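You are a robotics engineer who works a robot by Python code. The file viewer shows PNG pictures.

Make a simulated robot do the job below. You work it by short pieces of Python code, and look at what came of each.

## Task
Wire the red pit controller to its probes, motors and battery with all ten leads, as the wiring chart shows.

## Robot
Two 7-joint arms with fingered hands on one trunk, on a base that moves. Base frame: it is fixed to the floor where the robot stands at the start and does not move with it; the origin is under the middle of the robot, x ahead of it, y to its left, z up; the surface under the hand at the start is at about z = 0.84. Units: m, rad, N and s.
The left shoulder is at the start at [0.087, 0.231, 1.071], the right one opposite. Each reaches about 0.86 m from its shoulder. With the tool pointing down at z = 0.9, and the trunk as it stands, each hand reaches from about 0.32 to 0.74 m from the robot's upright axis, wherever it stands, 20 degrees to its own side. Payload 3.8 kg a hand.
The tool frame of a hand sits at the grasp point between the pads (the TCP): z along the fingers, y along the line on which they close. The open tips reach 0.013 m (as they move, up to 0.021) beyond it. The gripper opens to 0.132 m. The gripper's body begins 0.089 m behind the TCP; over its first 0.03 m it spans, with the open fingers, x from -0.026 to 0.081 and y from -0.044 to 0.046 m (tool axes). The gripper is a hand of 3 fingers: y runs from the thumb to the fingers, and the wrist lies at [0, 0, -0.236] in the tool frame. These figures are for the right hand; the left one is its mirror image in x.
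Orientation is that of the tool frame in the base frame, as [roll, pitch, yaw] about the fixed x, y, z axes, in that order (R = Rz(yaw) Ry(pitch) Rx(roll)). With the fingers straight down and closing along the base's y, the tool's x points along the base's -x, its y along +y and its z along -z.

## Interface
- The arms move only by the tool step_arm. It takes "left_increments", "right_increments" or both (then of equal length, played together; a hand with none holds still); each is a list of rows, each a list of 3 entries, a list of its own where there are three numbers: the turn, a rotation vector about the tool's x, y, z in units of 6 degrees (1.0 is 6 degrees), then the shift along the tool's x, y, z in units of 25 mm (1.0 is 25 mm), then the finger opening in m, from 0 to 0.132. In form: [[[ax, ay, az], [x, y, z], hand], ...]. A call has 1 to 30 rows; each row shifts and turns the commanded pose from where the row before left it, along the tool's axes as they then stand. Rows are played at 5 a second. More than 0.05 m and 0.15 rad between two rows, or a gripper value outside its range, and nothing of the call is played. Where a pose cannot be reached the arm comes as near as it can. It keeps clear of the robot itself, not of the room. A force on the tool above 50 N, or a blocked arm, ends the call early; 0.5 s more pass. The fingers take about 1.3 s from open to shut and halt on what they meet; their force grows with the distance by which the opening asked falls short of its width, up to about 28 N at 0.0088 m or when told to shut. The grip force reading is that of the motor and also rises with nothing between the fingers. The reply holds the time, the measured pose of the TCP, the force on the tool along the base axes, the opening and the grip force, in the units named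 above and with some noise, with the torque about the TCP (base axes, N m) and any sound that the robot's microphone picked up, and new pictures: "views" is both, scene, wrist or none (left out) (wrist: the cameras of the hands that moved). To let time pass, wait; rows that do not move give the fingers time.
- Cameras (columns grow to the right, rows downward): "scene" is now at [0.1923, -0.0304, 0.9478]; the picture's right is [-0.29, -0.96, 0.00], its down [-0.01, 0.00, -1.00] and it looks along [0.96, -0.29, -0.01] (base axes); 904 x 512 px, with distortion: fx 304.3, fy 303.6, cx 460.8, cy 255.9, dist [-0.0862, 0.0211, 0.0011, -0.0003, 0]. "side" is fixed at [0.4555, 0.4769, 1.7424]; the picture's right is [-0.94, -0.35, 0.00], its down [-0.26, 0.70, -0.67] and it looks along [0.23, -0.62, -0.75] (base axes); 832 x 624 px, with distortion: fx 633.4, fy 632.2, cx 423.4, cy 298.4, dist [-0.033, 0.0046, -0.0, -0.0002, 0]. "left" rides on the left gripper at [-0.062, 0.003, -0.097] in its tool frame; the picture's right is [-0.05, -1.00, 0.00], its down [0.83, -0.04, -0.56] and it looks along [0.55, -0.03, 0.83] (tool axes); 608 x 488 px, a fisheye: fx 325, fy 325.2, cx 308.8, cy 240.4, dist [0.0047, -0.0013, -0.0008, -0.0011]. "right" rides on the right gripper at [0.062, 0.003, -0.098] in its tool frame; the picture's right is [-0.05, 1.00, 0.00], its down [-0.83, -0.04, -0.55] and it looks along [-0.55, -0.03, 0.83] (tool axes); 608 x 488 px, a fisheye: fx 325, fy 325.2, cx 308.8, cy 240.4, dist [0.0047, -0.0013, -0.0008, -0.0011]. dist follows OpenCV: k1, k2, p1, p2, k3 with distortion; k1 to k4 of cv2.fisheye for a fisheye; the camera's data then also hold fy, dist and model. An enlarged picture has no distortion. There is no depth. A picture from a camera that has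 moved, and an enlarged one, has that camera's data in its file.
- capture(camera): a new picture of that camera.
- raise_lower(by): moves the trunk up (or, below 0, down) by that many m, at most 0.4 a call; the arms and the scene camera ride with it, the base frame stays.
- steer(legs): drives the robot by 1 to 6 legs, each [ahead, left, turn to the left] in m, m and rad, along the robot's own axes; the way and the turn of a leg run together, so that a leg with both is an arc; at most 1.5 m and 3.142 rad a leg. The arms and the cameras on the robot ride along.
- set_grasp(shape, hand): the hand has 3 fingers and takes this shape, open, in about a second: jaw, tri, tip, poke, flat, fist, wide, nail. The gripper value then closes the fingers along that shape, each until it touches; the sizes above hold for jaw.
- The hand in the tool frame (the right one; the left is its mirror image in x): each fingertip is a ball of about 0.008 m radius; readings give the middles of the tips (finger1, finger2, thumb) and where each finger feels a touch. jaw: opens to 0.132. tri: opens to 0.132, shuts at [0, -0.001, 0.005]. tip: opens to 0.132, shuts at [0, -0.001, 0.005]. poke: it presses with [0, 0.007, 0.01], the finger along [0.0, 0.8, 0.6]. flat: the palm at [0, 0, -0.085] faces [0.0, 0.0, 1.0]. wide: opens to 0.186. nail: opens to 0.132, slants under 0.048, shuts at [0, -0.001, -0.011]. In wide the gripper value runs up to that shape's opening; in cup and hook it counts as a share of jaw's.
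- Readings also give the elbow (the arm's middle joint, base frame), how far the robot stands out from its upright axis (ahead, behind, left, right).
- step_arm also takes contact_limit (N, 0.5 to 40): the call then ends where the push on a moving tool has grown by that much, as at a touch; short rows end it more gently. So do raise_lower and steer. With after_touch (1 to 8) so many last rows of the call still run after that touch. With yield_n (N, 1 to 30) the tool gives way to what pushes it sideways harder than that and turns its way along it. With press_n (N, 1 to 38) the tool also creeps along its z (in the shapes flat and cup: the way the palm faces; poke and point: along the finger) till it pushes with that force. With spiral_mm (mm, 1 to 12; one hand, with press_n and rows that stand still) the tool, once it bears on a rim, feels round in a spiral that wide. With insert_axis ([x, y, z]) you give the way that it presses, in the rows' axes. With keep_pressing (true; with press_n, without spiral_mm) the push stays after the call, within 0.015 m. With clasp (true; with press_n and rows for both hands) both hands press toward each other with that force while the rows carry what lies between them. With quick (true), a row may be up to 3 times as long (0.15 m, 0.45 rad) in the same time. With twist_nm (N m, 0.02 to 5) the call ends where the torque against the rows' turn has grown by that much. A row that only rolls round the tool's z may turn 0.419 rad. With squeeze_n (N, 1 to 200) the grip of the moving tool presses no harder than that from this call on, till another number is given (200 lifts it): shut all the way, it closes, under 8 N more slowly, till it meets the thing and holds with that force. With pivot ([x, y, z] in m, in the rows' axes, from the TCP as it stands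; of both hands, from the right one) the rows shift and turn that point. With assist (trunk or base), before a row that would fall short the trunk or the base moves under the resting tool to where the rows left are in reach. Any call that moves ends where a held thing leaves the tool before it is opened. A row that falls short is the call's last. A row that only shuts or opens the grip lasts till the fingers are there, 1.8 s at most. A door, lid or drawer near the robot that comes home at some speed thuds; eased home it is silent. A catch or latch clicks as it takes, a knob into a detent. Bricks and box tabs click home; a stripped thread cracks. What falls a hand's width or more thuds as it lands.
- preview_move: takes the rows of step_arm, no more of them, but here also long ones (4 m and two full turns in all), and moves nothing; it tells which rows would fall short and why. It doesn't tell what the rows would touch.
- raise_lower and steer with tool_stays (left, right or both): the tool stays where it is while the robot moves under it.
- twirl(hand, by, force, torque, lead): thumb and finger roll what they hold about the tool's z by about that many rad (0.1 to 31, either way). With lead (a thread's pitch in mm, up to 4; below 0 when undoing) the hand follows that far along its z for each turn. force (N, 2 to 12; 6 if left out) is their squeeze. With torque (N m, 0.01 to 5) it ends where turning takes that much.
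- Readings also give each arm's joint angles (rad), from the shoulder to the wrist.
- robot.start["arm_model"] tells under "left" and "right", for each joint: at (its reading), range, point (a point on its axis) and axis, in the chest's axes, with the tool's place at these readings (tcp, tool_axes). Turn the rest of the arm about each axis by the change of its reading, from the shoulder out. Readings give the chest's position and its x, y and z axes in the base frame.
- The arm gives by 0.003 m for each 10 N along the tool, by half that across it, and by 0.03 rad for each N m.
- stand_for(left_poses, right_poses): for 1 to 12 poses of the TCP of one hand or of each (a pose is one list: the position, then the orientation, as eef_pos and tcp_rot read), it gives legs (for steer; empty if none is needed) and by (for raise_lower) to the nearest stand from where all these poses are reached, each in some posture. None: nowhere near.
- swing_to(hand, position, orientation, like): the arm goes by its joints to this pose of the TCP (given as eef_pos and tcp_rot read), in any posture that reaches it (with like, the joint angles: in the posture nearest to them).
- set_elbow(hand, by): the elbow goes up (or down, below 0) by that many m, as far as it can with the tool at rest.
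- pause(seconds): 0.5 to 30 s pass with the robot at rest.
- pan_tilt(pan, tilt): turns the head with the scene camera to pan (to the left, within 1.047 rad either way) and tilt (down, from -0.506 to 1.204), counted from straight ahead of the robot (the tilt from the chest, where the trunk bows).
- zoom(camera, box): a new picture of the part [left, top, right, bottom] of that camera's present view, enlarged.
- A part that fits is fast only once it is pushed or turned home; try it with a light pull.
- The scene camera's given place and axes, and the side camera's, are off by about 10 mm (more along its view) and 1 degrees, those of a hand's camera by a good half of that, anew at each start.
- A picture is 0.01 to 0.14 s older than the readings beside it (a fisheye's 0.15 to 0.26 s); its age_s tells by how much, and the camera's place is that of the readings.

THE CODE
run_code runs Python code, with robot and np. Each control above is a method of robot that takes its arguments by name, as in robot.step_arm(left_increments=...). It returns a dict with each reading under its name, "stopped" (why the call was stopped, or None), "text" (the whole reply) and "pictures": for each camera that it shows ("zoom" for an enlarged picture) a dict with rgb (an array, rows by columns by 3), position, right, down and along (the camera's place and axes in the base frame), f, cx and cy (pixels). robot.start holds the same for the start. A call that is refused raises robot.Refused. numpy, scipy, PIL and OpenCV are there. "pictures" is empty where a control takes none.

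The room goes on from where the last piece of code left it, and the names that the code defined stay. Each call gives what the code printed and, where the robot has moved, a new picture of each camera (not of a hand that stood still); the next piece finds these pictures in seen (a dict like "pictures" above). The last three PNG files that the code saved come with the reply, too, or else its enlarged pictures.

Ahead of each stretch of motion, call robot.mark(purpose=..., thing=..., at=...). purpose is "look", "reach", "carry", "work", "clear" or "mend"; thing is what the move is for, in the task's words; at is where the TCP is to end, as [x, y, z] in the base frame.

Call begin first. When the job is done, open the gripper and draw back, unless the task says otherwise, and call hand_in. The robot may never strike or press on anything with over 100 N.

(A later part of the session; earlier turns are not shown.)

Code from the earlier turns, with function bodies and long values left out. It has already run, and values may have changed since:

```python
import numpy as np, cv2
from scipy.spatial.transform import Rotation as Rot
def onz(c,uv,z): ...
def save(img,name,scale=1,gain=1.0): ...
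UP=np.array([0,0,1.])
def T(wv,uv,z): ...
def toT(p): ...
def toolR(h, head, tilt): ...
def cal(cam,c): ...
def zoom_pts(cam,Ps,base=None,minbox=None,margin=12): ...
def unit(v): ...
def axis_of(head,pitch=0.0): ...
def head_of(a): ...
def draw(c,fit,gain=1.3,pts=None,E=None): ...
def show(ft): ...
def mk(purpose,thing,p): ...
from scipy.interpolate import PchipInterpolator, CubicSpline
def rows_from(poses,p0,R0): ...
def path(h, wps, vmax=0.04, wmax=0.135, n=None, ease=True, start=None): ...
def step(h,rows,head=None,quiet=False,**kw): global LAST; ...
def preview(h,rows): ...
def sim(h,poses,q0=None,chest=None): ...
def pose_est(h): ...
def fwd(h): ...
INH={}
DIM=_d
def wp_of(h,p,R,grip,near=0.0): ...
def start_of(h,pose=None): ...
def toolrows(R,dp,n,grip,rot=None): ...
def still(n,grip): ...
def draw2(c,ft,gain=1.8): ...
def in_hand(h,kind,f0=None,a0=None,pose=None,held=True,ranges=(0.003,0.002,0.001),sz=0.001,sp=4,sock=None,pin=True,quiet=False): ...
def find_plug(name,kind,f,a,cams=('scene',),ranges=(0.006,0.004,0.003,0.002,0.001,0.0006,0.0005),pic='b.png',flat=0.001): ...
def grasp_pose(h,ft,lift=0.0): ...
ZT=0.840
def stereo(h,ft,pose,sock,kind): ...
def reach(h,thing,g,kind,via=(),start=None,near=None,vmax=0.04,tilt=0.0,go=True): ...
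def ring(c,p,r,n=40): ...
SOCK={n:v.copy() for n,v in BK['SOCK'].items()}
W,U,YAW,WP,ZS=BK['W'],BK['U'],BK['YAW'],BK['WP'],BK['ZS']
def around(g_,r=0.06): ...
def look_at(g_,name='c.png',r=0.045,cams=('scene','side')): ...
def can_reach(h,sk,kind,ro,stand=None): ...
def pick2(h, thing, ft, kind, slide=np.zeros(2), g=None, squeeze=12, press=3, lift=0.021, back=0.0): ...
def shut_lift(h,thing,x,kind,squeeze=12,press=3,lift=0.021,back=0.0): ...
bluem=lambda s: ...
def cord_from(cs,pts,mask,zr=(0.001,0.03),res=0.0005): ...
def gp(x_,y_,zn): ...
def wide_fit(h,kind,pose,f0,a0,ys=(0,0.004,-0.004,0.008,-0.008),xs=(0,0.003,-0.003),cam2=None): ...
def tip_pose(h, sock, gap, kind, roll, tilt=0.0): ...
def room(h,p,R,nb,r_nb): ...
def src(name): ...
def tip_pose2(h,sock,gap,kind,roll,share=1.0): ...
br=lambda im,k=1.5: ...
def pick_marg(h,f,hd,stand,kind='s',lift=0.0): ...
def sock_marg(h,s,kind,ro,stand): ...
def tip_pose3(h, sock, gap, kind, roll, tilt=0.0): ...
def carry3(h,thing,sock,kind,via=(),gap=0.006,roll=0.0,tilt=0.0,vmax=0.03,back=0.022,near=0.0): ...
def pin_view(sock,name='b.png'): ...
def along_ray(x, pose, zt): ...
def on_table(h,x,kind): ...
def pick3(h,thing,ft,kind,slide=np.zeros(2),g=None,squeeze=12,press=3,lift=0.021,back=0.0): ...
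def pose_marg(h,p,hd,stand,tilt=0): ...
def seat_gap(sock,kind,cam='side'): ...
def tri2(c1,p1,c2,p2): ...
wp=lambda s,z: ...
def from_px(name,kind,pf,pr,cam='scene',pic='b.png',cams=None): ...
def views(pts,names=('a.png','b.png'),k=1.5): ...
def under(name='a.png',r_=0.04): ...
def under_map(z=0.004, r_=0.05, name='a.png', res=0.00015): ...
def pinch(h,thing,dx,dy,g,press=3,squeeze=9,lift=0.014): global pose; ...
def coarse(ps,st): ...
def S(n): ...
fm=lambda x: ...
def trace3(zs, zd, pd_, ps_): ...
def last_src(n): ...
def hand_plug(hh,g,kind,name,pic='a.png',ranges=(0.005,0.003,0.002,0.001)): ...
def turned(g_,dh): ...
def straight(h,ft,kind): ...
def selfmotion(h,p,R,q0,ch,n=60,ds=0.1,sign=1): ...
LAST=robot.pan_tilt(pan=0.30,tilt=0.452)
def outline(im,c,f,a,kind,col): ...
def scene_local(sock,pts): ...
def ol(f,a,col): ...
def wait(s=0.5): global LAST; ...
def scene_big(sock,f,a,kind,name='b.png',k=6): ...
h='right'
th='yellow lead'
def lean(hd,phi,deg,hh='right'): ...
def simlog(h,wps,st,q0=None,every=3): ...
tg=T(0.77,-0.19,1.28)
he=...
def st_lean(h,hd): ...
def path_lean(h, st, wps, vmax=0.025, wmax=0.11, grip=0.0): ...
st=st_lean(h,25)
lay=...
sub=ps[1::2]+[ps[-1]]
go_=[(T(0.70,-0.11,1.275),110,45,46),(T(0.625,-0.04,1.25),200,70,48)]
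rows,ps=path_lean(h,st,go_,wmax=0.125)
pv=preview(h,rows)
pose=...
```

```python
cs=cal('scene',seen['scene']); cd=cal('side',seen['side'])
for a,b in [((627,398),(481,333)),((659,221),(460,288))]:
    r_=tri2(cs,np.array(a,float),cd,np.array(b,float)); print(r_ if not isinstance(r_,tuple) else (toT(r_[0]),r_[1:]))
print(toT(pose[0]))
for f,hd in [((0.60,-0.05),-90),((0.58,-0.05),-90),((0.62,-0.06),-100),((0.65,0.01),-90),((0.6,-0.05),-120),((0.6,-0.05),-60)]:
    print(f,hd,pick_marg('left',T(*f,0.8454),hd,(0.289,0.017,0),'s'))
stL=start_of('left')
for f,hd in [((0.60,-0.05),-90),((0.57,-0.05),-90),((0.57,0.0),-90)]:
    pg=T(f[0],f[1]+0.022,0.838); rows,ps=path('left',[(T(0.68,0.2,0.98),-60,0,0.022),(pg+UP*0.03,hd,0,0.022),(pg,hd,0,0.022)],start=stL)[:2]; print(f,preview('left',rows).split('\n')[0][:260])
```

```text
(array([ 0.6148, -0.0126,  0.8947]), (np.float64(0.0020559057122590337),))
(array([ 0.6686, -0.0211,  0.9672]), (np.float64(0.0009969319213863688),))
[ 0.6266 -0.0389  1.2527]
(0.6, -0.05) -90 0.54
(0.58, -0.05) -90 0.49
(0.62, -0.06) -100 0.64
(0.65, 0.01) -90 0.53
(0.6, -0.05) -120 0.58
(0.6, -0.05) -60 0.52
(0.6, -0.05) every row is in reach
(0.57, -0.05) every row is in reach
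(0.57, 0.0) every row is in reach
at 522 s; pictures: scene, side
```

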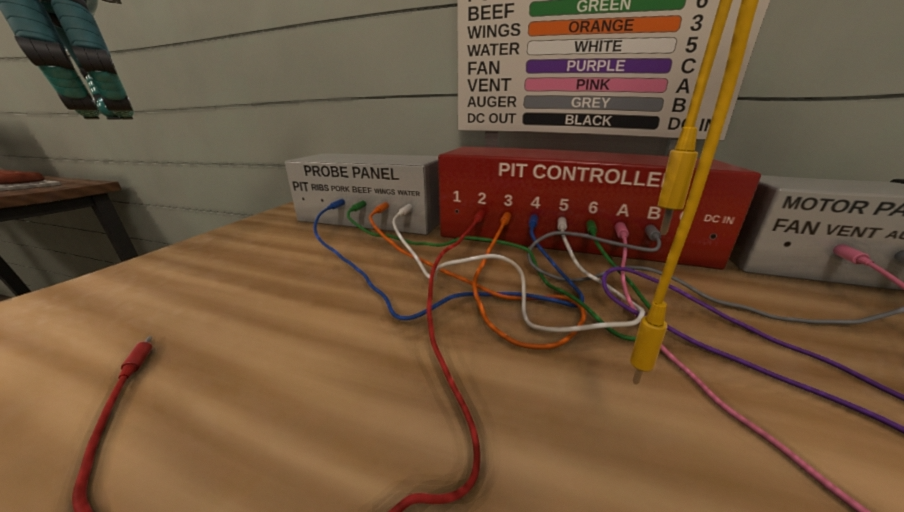

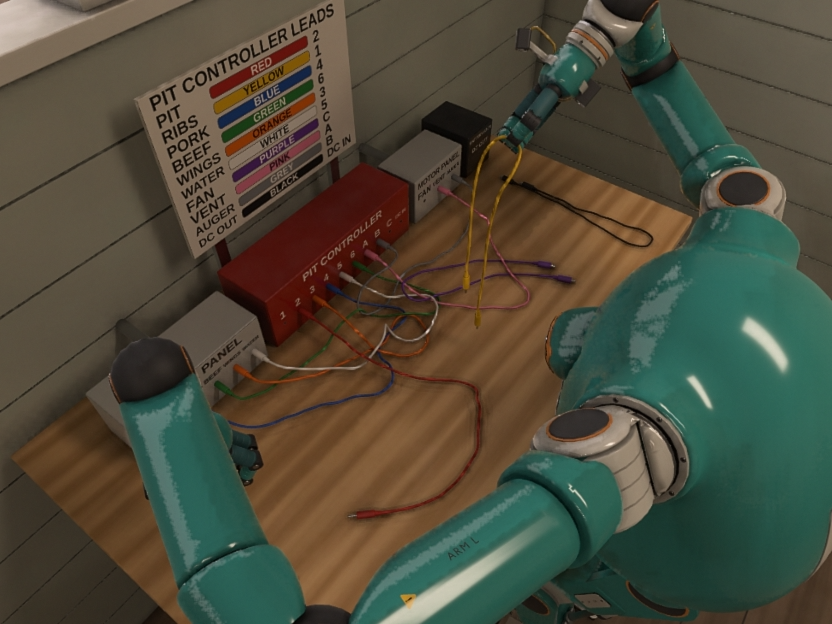

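```python
st=st_lean(h,200)
lay=[(T(0.607,-0.072,1.20),200,70,47),(T(0.61,-0.055,1.17),200,70,44),(T(0.62,-0.01,1.122),200,70,38),(T(0.635,0.12,1.02),200,70,20),(T(0.645,0.225,0.905),200,70,4),(T(0.648,0.25,0.862),200,70,0)]
rows,ps=path_lean(h,st,lay,vmax=0.025); pv=preview(h,rows); print(len(rows),pv.split('\n')[0][:300],sim(h,ps)[1:])
if pv.startswith('every') and len(rows)<=30:
    mk('carry','yellow lead, laying it down clear of the others',lay[-1][0]); r=step(h,rows,head=200); pose=pose_est(h)
    z=cal('scene',zoom_pts('scene',[T(0.57,-0.08,0.84),T(0.72,-0.08,0.86),T(0.57,0.1,0.84),T(0.72,0.3,0.86)])); save(br(z['rgb'],1.3),'a.png')
```

```text
24 every row is in reach (np.float64(0.0), np.float64(0.1))
t=529.6 right T=[0.648  0.2484 0.8601] head 200.0 tilt -0.1 roll [-0.2 -0.  -0. ] F(w,u,z)=[ 0.4 -0.1  0.5] width 0.0000 gf 9.0 q=[ 1.8  -0.12 -1.3   1.05 -1.72  1.51 -0.39] stop=None
   > right joints allow a turn about the tool's z of: [3.491, -2.618]
   > stops so far: 1
at 530 s; pictures: scene, right, side, a.png
```

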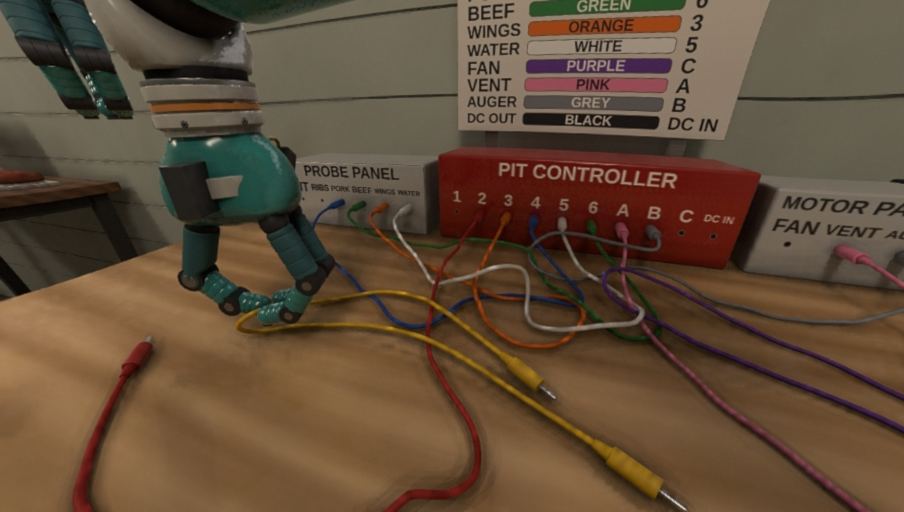

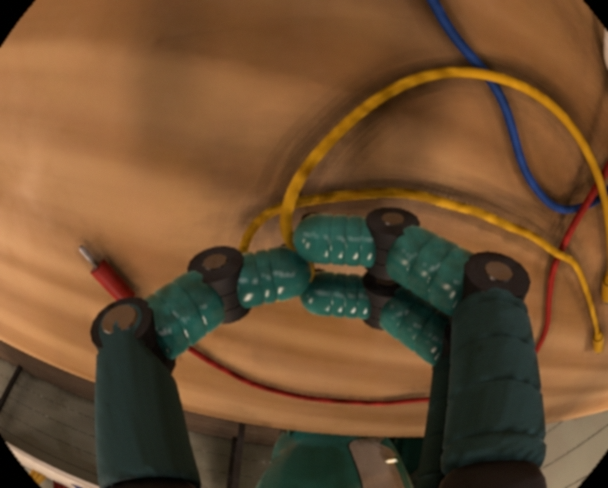

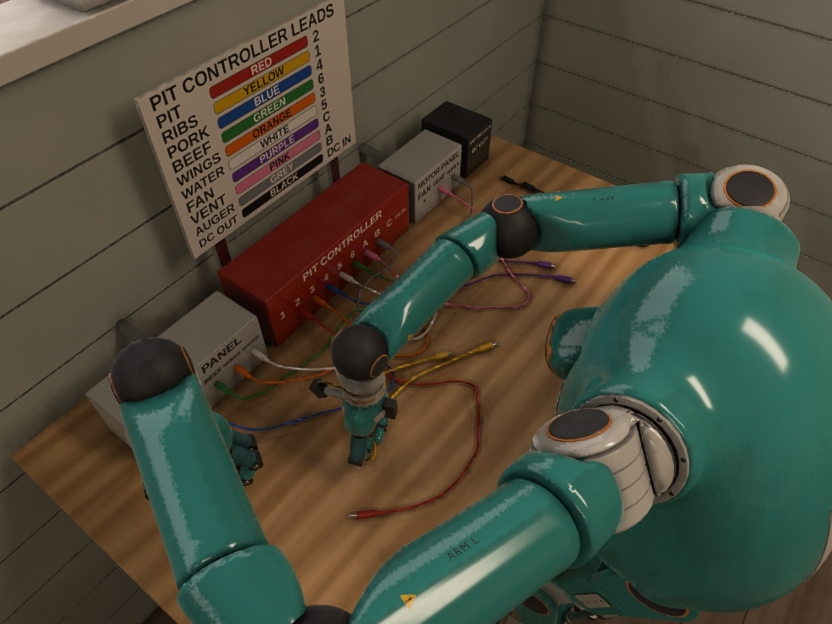

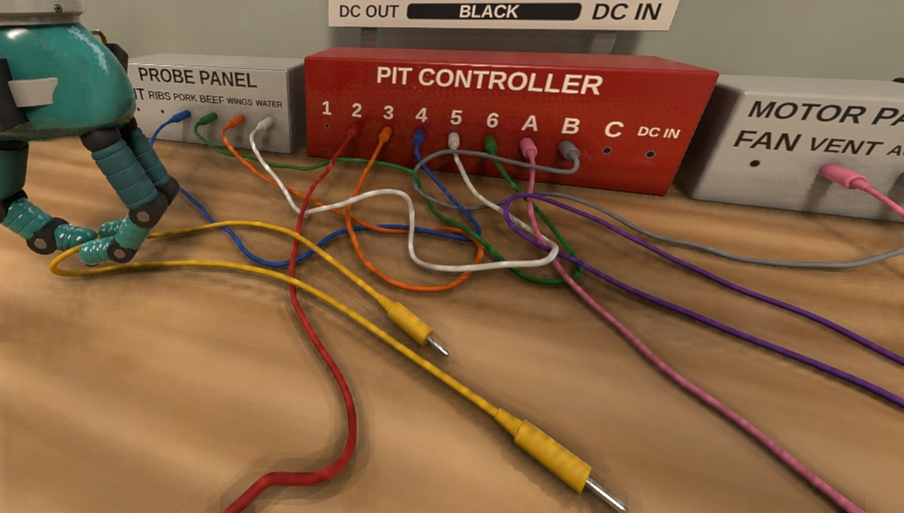

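```python
R=pose[1]; mk('clear',th,pose[0]+UP*0.05)
r=step(h,toolrows(R,-UP*0.01,1,0.0)+still(2,0.03)+toolrows(R,UP*0.055,2,0.03)); pose=pose_est(h)
z=cal('scene',zoom_pts('scene',[T(0.57,-0.08,0.84),T(0.72,-0.08,0.86),T(0.57,0.1,0.84),T(0.66,0.3,0.86)])); save(br(z['rgb'],1.3),'a.png')
z=cal('side',zoom_pts('side',[T(0.52,-0.15,0.84),T(0.7,-0.15,0.84),T(0.52,-0.33,0.84),T(0.7,-0.33,0.84)])); save(br(z['rgb'],1.3),'b.png'); zP=z
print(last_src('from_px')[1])
```

```text
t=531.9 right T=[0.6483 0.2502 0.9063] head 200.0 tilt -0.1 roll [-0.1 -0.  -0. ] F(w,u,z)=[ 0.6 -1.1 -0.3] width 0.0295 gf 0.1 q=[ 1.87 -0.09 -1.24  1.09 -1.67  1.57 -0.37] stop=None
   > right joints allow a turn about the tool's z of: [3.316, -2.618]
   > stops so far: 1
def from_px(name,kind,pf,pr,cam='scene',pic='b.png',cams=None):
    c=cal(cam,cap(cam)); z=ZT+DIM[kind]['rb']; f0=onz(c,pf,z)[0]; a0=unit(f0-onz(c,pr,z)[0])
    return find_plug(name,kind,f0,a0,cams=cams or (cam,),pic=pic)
at 532 s; pictures: scene, right, side, a.png, b.png
```

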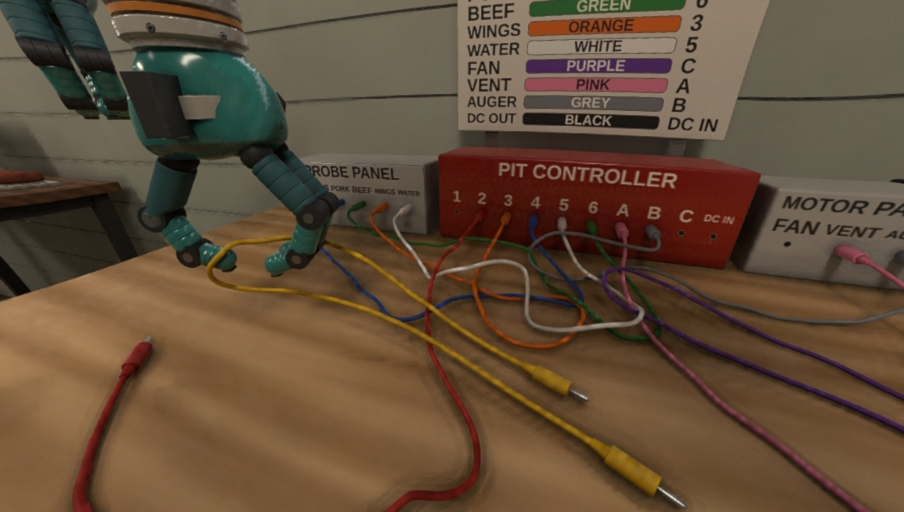

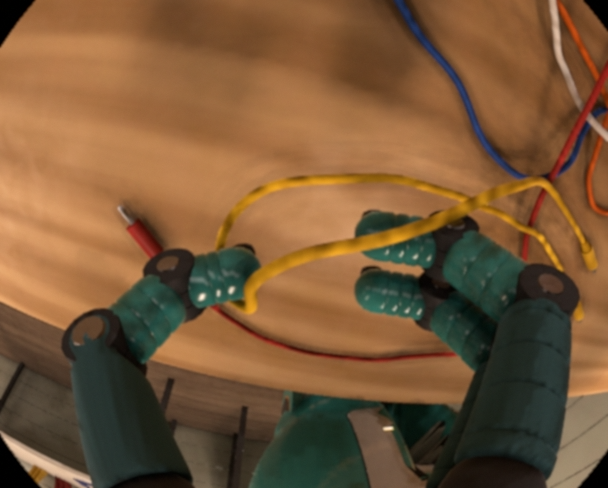

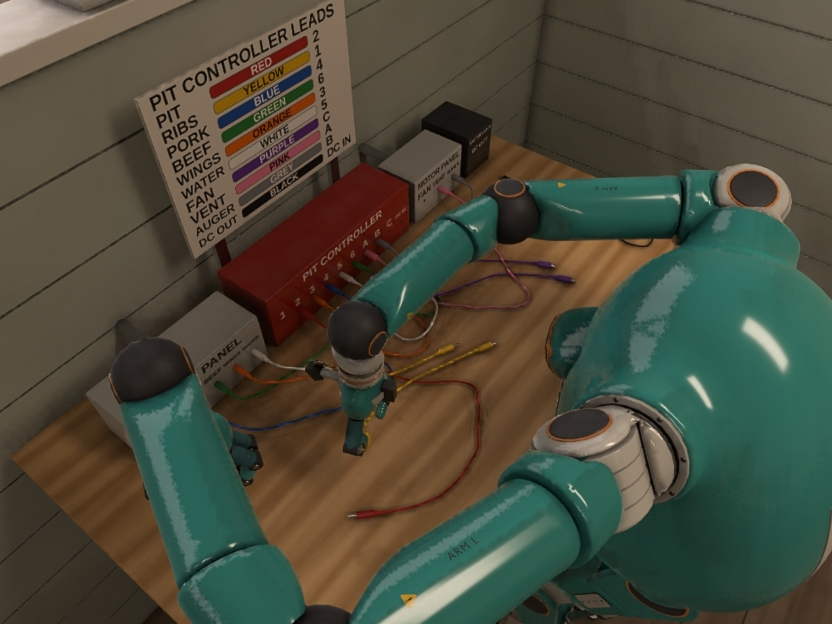

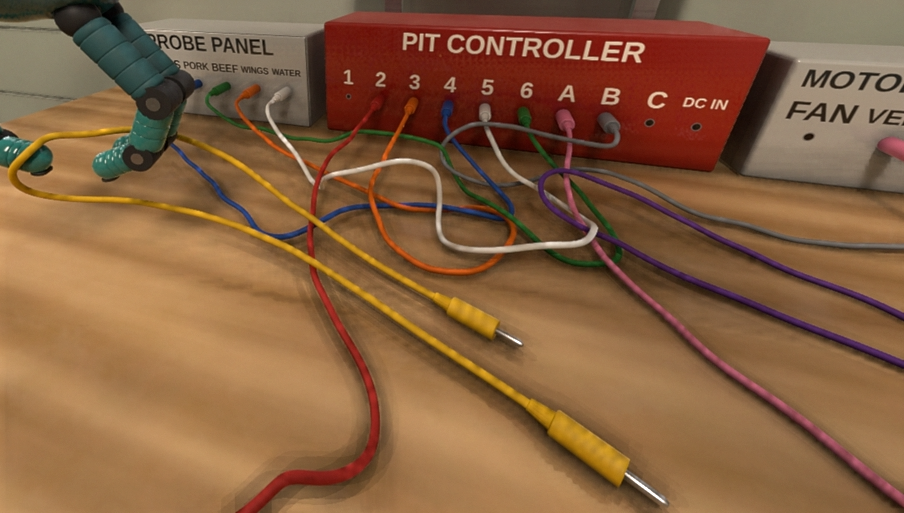

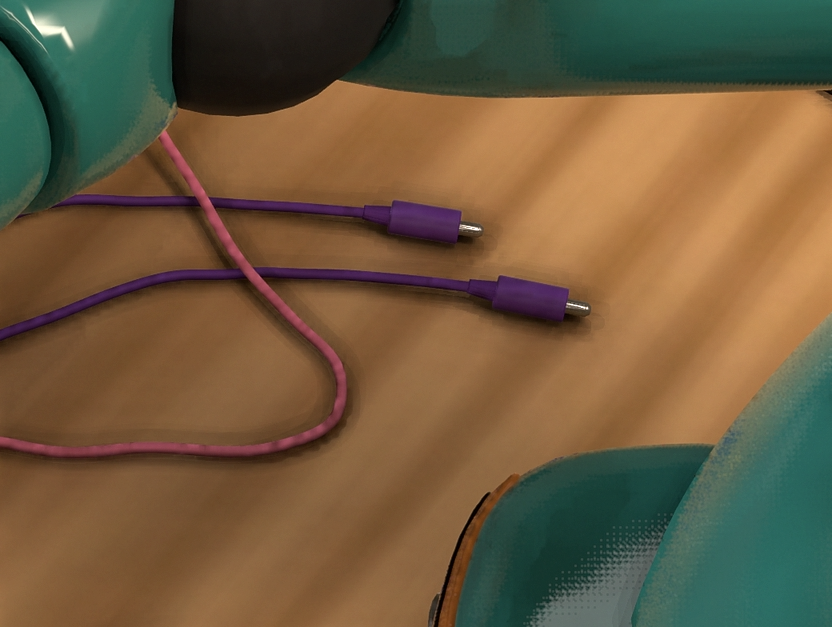

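```python
R=pose[1]; mk('mend','yellow lead, letting its cord slide off the fingers',pose[0])
r=step(h,toolrows(R,-UP*0.008-R[:,0]*0.008,2,0.11)+still(3,0.11)); pose=pose_est(h)
z=cal('scene',zoom_pts('scene',[T(0.57,-0.08,0.84),T(0.72,-0.08,0.86),T(0.57,0.1,0.84),T(0.66,0.34,0.86)])); save(br(z['rgb'],1.3),'a.png')
```

```text
t=533.2 right T=[0.6388 0.2454 0.8975] head 200.0 tilt 0.1 roll [-0.1  0.   0. ] F(w,u,z)=[0.4 0.5 1.1] width 0.1101 gf 0.0 q=[ 1.85 -0.08 -1.26  1.13 -1.68  1.57 -0.34] stop=None
   > left_mean force: [-0.05, -0.18, -0.06]
   > right_mean force: [0.19, -0.1, 0.02]
   > right joints allow a turn about the tool's z of: [3.316, -2.618]
   > stops so far: 1
at 533 s; pictures: scene, right, side, a.png
```

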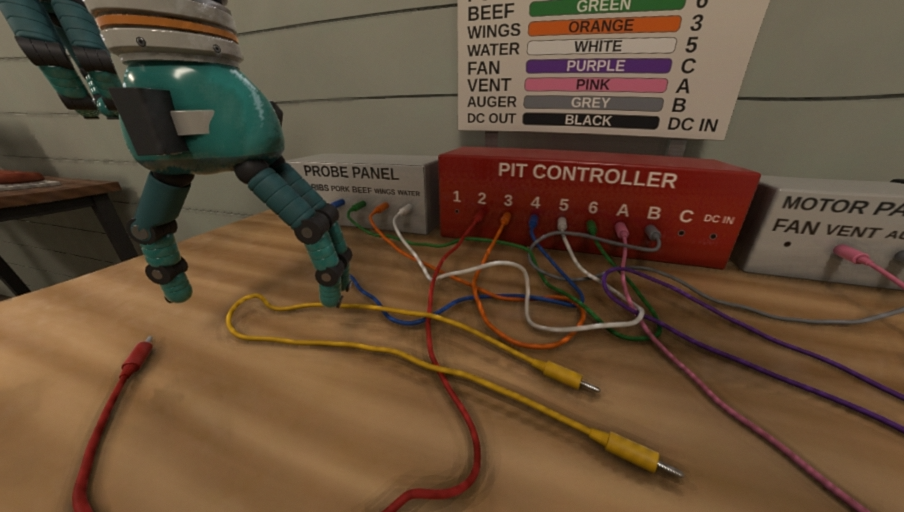

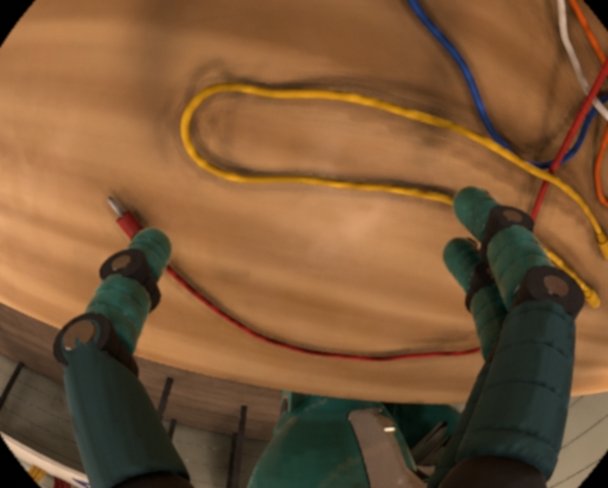

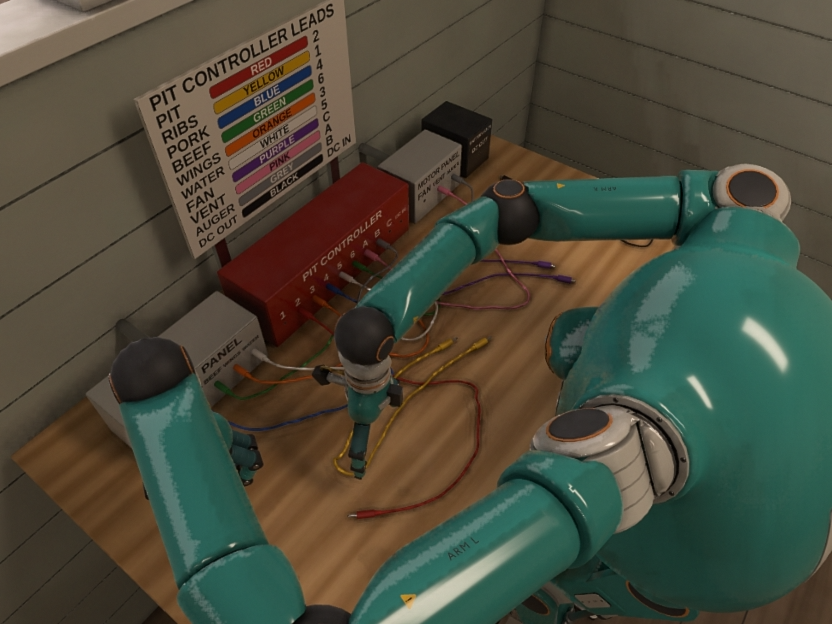

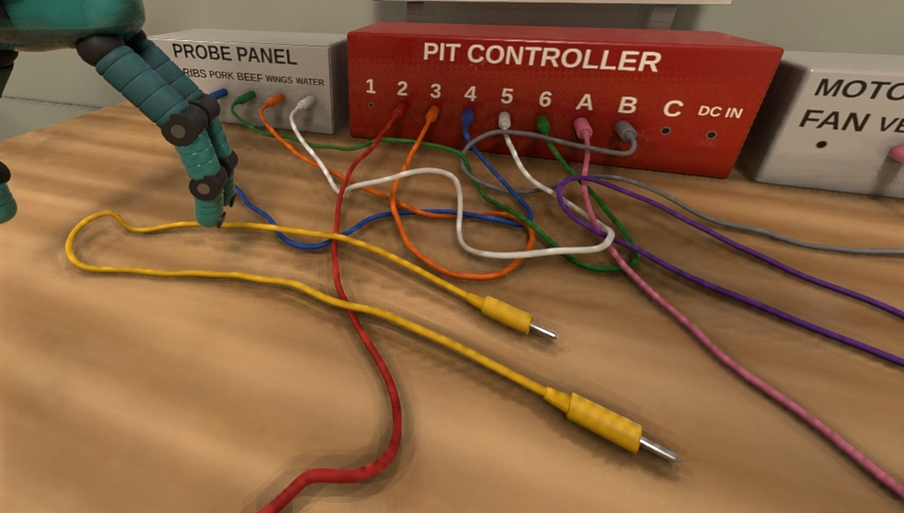

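```python
gY2=from_px('Y2','s',(655,462),(610,444),cam='scene',pic='a.png',cams=('scene','side'))
gY1=from_px('Y1','s',(579,382),(548,370),cam='scene',pic='b.png',cams=('scene','side'))
zb=ZT+DIM['b']['rb']
for nm,pf,pr in (('P1',(459,227),(391,218)),('P2',(566,305),(497,293))):
    f0=onz(zP,np.array(pf,float),zb)[0]; a0=unit(f0-onz(zP,np.array(pr,float),zb)[0]); globals()['g'+nm]=find_plug(nm,'b',f0,a0,cams=('side',),pic='c.png')
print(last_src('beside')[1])
def rel(a,b):
    hd=head_of(a['a'])[0]; d=b['f']-a['f']; return np.round([d@axis_of(hd)*1e3,d@axis_of(hd+90)*1e3],1)
print('Y1 from Y2 (ahead,left)',rel(gY2,gY1),'Y2 from Y1',rel(gY1,gY2),'P2 from P1',rel(gP1,gP2),'P1 from P2',rel(gP2,gP1))
```

```text
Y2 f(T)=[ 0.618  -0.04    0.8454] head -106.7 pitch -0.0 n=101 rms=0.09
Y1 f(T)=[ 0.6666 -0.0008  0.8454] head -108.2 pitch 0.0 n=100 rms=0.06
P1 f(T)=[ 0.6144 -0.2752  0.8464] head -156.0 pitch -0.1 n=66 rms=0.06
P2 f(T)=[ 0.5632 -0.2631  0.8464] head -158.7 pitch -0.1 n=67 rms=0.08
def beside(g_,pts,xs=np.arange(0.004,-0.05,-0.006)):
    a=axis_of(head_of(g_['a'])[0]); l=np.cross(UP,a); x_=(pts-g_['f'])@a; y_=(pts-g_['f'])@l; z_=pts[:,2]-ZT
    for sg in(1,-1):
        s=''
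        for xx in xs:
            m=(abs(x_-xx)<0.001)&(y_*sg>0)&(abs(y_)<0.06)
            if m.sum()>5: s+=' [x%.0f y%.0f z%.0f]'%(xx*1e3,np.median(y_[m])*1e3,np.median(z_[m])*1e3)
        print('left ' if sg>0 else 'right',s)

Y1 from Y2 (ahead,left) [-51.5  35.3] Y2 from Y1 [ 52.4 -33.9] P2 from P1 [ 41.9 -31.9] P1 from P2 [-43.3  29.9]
at 533 s; pictures: a.png, b.png, c.png
```

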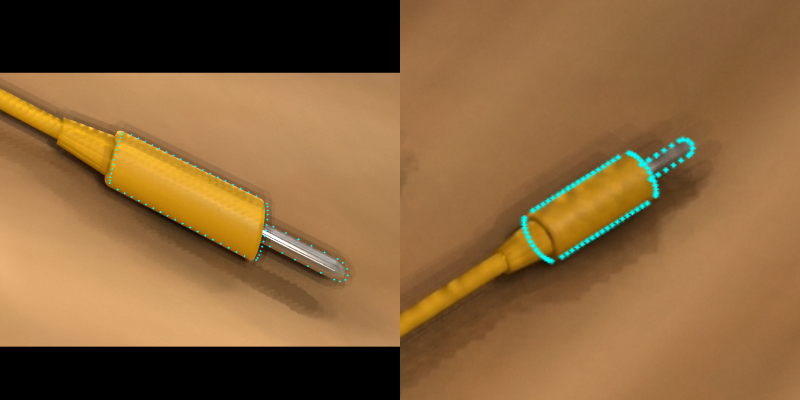

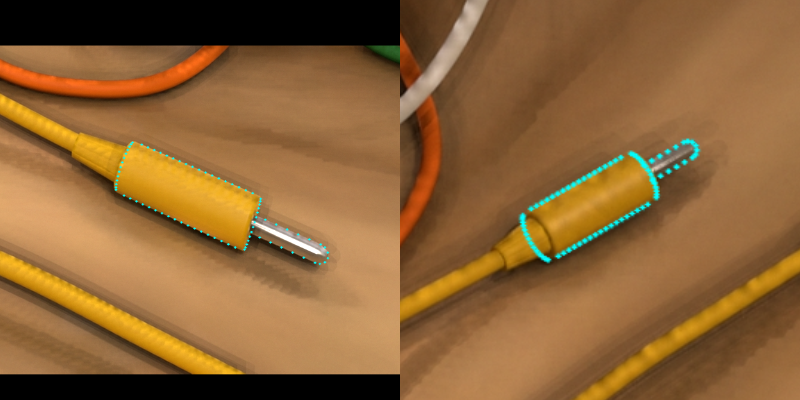

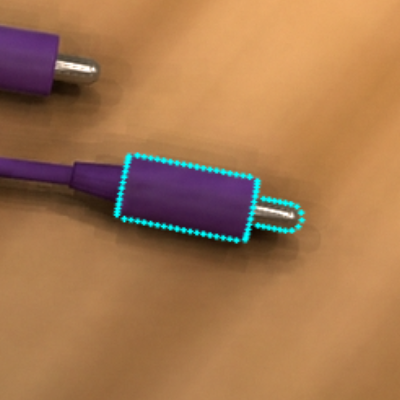

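```python
h='right'; st=start_of(h); pgP,hdP=grasp_pose(h,gP1,0.0); hdP=hdP%360+5.5; tg=pgP+UP*0.085
mk('reach','purple lead',pgP)
rows,ps,he=path(h,[(T(0.65,0.17,0.95),200,0,0.08),(T(0.68,-0.08,0.97),204,0,0.04),(tg,hdP,0,0.024)],start=st); pv=preview(h,rows); print(len(rows),pv.split('\n')[0][:300],sim(h,ps))
if pv.startswith('every'):
    r=step(h,rows,head=he)
    h='left'; th='yellow lead'; kind='s'
    ft=reach(h,th,gY1,kind,via=[(T(0.69,0.25,0.99),-65,0,0.022),(T(0.68,0.07,0.92),-102,0,0.022)],near=-100)
    if ft is not None: ft=on_table(h,ft,kind)
```

```text
15 every row is in reach (array([ 1.6405,  1.6089, -1.4531,  2.328 , -1.505 ,  1.3054, -1.0103]), np.float64(0.0), np.float64(0.19))
t=536.7 right T=[ 0.6355 -0.2677  0.9245] head 209.5 tilt -0.3 roll [-0.3 -0.  -0. ] F(w,u,z)=[-0.8 -0.  -0.7] width 0.0249 gf 0.1 q=[ 1.22  1.56 -0.93  2.33 -1.53  1.48 -1.  ] stop=None
   > right joints allow a turn about the tool's z of: [4.014, -1.92]
   > stops so far: 1
14 every row is in reach | sim (np.float64(0.0), np.float64(0.34))
t=539.9 left T=[0.6713 0.0202 0.8525] head -110.7 tilt -0.1 roll [-0.1  0.   0. ] F(w,u,z)=[-0.3  0.2 -0.3] width 0.0198 gf 0.0 q=[ 1.47  0.56 -1.19  1.87 -1.83  1.64  1.21] stop=None
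   > left joints allow a turn about the tool's z of: [4.189, -1.92]
   > stops so far: 1
in hand f [19.8 -2.7  8.1] yaw -2.9 pitch -1.5 tip [33.7 -3.4  8.5] n 58 rms 0.03 sleeve 10 rims [(26.15, -0.367), (36.1, -0.044)]
f(T)=[0.6672 0.0007 0.8437] head -107.8 pitch -1.5 n=58 rms=0.03
on table: f [18.9 -2.5  6.8]
at 540 s; pictures: scene, right, left, side, a.png
```

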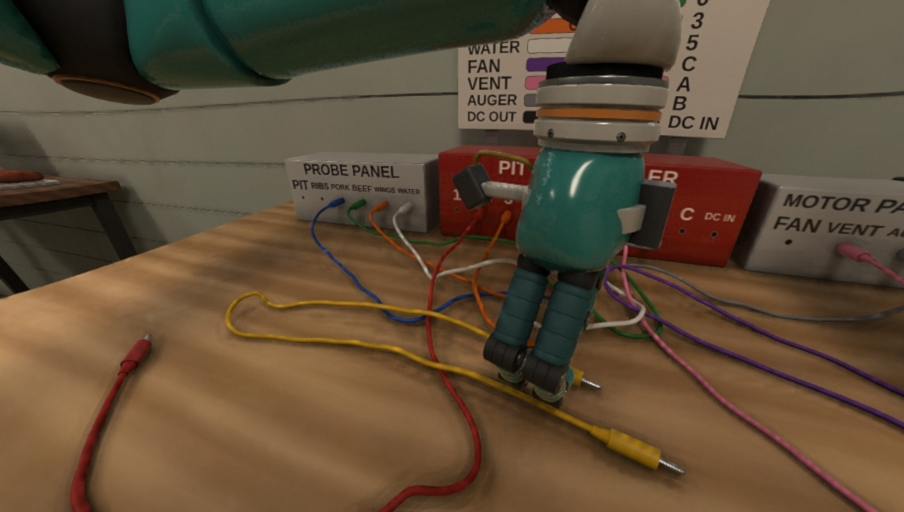

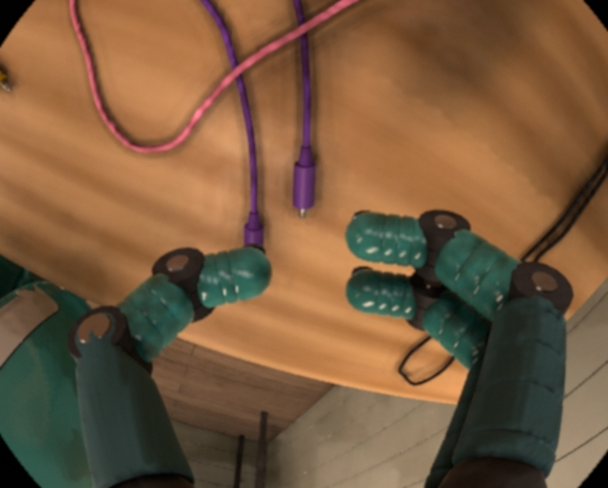

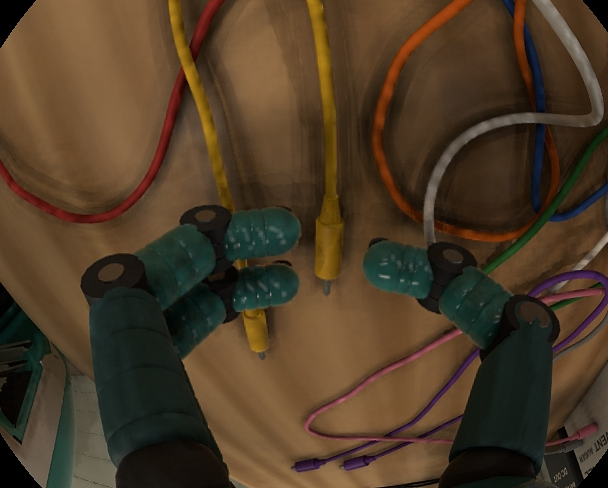

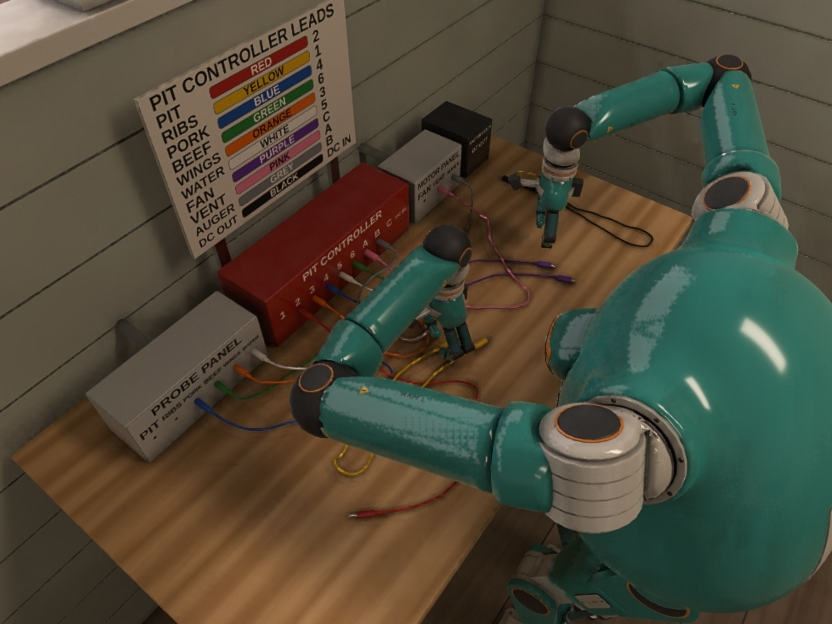

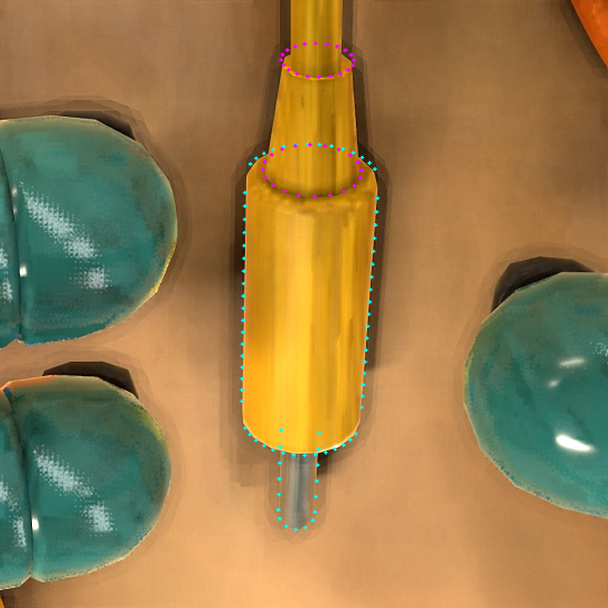

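```python
x=pick3(h,th,ft,kind); print(x['ok'],show(x))
```

```text
down T [0.6732 0.0214 0.8365] F [-0.6  0.3  2.5] None None
in hand f [23.3 -3.2 -8.5] yaw -3.5 pitch -0.7 tip [37.2 -4.  -8.3] n 56 rms 0.04 sleeve 10 rims [(26.15, -0.31), (36.15, -0.047)]
ahead of the grip point by 1.3 mm
shut: width 0.0029 gf 11.9 [[-0.0103, 0.0007, -0.0085], [0.0115, 0.002, -0.0088], [-0.0006, -0.0068, -0.0099]]
lifted: width 0.0026 gf 11.8 F [0.8 0.  0.4]
in hand f [25.2 -5.3 -6. ] yaw -4.6 pitch -0.9 n 33 rms 0.04
False f(T)=[ 0.67   -0.0029  0.8642] head -106.0 pitch -0.9 n=33 rms=0.04
at 544 s; pictures: scene, left, side, a.png
```

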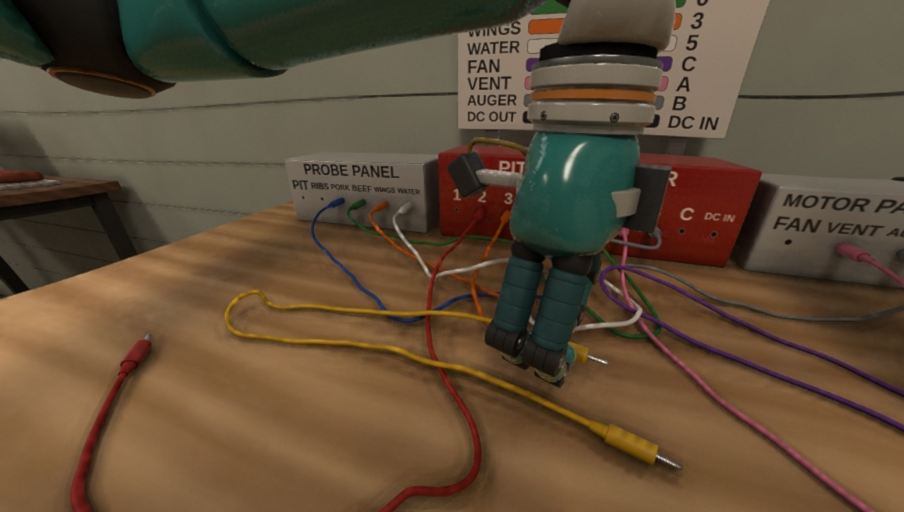

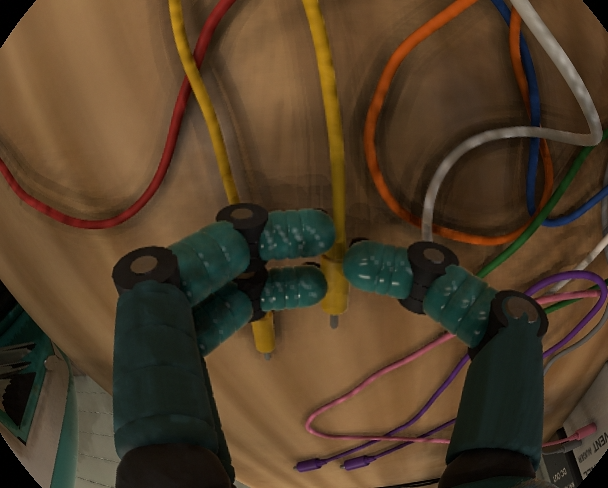

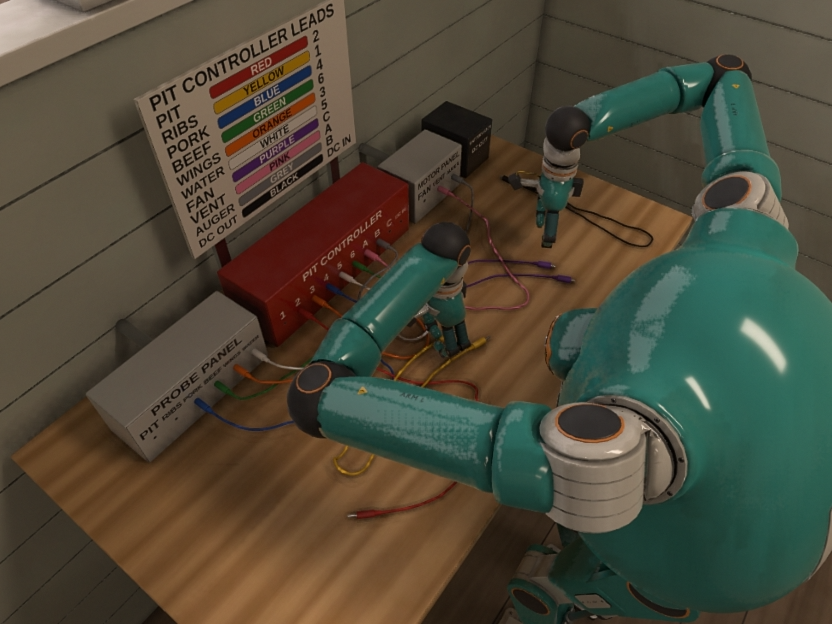

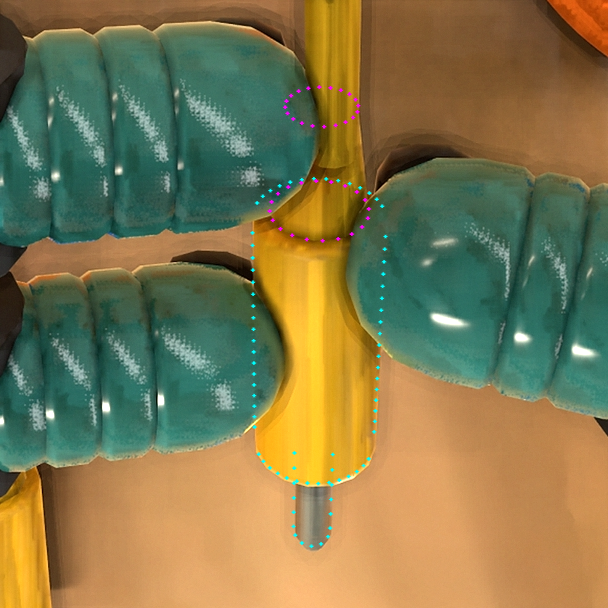

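```python
wait()
x2=in_hand(h,kind,x['ft'],x['at'],ranges=(0.0008,0.0006),sz=0.002); save(draw2(x2['cs'][0],x2),'a.png'); print(LAST['left_touch'],LAST['left_width'],LAST['left_gripper_force'])
INH[h]=(x2['ft'],x2['at']); sock='RIBS'
for rl in (-8,-10,-12): print(rl,room(h,*tip_pose3(h,sock,-0.0139,kind,rl),'PORK',0.0055))
z=cal('scene',zoom_pts('scene',[x2['f']+x2['a']*0.02,x2['f']-x2['a']*0.05,x2['f']+UP*0.02,x2['f']-UP*0.02])); save(draw(z,x2,1.4),'b.png')
```

```text
in hand f [25.6 -5.4 -5.7] yaw -4.8 pitch -0.6 tip [39.4 -6.6 -5.6] n 32 rms 0.04 sleeve 2 rims [(26.15, -0.429)]
[[-0.0116, 0.002, -0.0086], [0.011, 0.0018, -0.0094], [0.0012, -0.0072, -0.0102]] 0.0026 11.8
-8 [np.float64(5.3), np.float64(6.5), np.float64(6.5), np.float64(60.2), np.float64(50.5)]
-10 [np.float64(6.7), np.float64(7.5), np.float64(7.8), np.float64(60.4), np.float64(50.6)]
-12 [np.float64(8.0), np.float64(8.5), np.float64(9.0), np.float64(60.4), np.float64(50.6)]
at 544 s; pictures: scene, side, a.png, b.png
```

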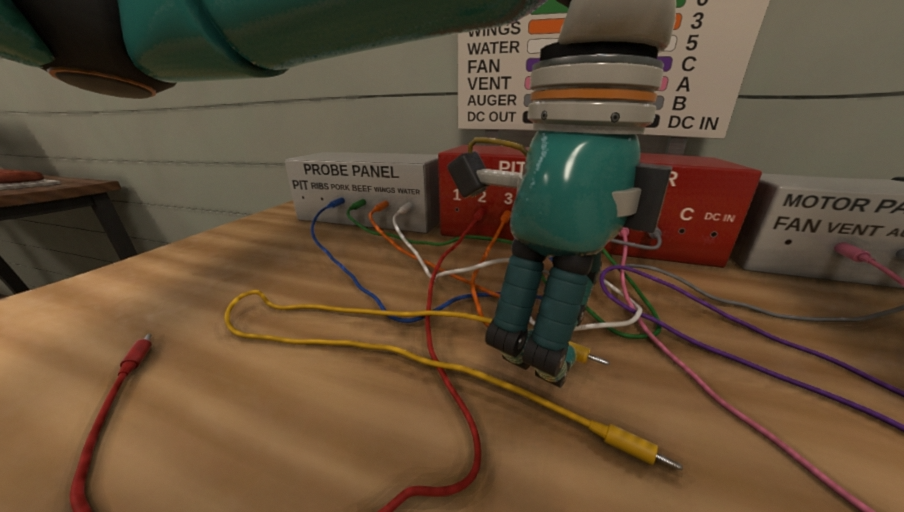

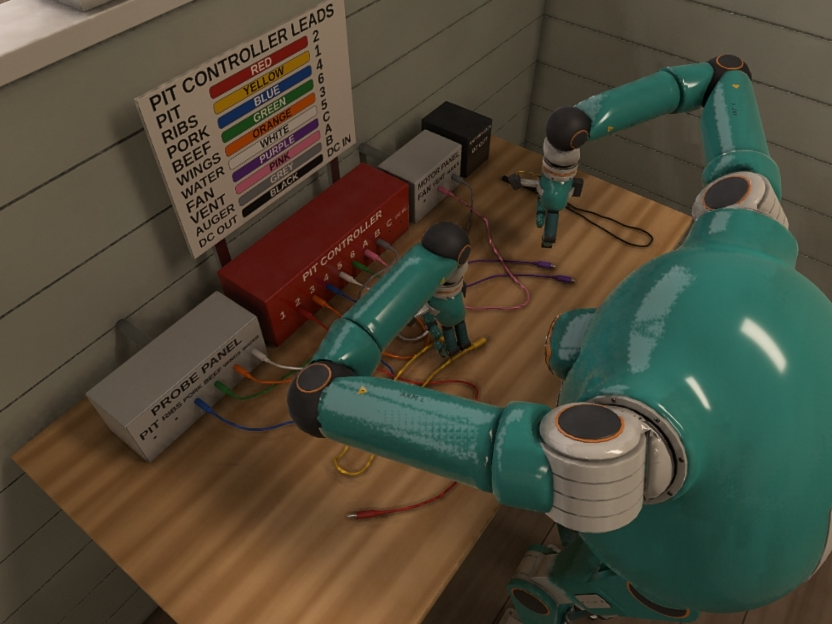

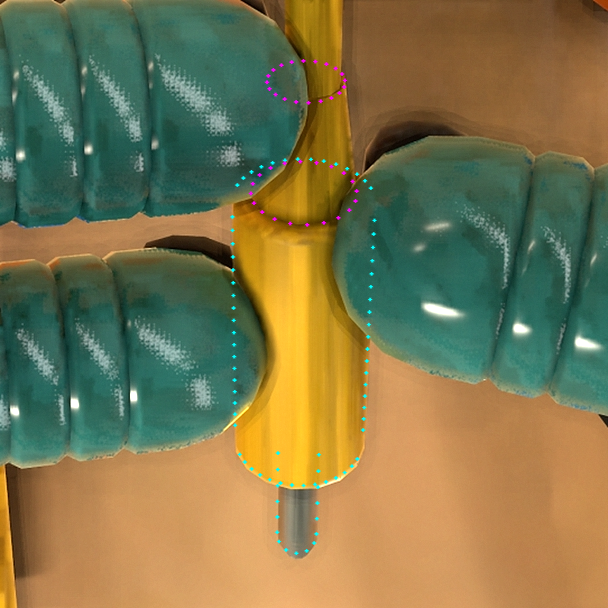

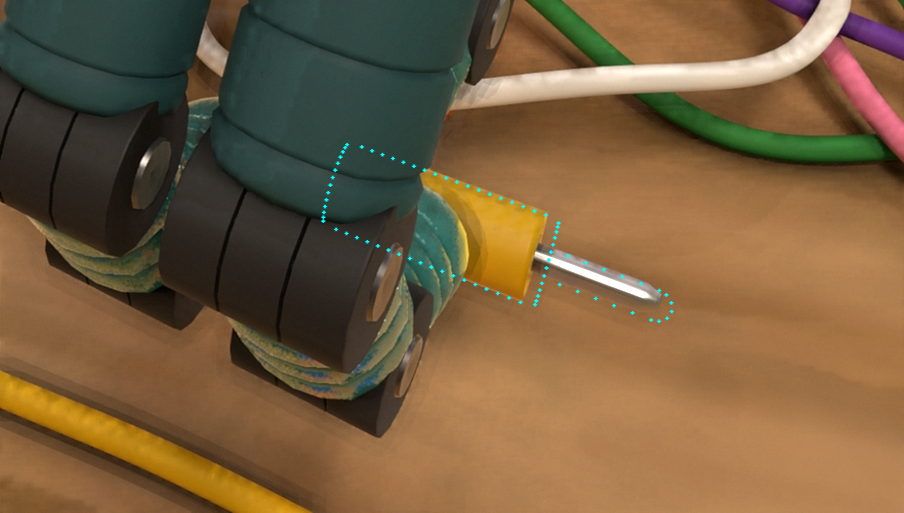

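```python
roll=-8.0
p_,R_=tip_pose3(h,sock,0.0065,kind,roll,0.0); e_=wp_of(h,p_,R_,0.0)
via=[(T(0.685,0.06,0.95),-98,0,0.0),(T(0.73,0.24,1.03),-55,4,0.0,e_[4]*0.3),(T(0.80,0.385,0.96),-12,0,0.0,e_[4]*0.9)]
out=carry3(h,th,sock,kind,via=via,roll=roll,tilt=0.0,gap=0.0065)
if out:
    pose,ft,e=out; print(stereo(h,ft,pose,sock,kind)); fA=pose[0]+pose[1]@x2['ft']; aA=pose[1]@x2['at']; print('with the table fit',np.round(toT(fA+aA*DIM['s']['Lp']-SOCK[sock])*1e3,1)); scene_big(sock,ft['f'],ft['a'],kind)
```

```text
22 every row is in reach | sim (np.float64(0.0), np.float64(0.38))
t=549.3 left T=[0.8624 0.4015 0.8782] head -5.0 tilt 0.5 roll [-8.  -0.  -0.1] F(w,u,z)=[-0.2  0.6 -0.5] width 0.0024 gf 11.8 q=[ 1.34  1.14 -0.98  1.11 -1.53  1.51  1.73] stop=None
   > left_mean force: [0.17, -0.06, 0.16]
   > left_touch: [[-0.011, 0.002, -0.0085], [0.0108, 0.0019, -0.009], [0.0009, -0.0071, -0.0098]]
   > right_mean force: [-0.34, 0.38, -0.03]
   > left joints allow a turn about the tool's z of: [4.712, -1.222]
   > stops so far: 1
localize ['PIT', 'RIBS'] shift [1.6 0.4 1.5] res 0.1
in hand f [25.2 -5.4 -6.6] yaw -4.8 pitch 1.4 tip [39.1 -6.5 -7. ] n 32 rms 0.06 sleeve 3 rims [(26.15, -0.545)]
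tip - socket (w,u,z) mm [-5.6 -0.6  1.4] face gap 19.5 head 0.1 pitch 1.3
scene off [ 0.  -0.7] depth along the hand camera ray (mm): []
None
with the table fit [-5.2 -0.8  0. ]
scene off [ 0.  -0.7] px per mm (w,u,z) [[14.8, -5.2], [-17.3, -1.5], [-4.4, -20.5]]
at 549 s; pictures: scene, left, side, a.png, b.png
```

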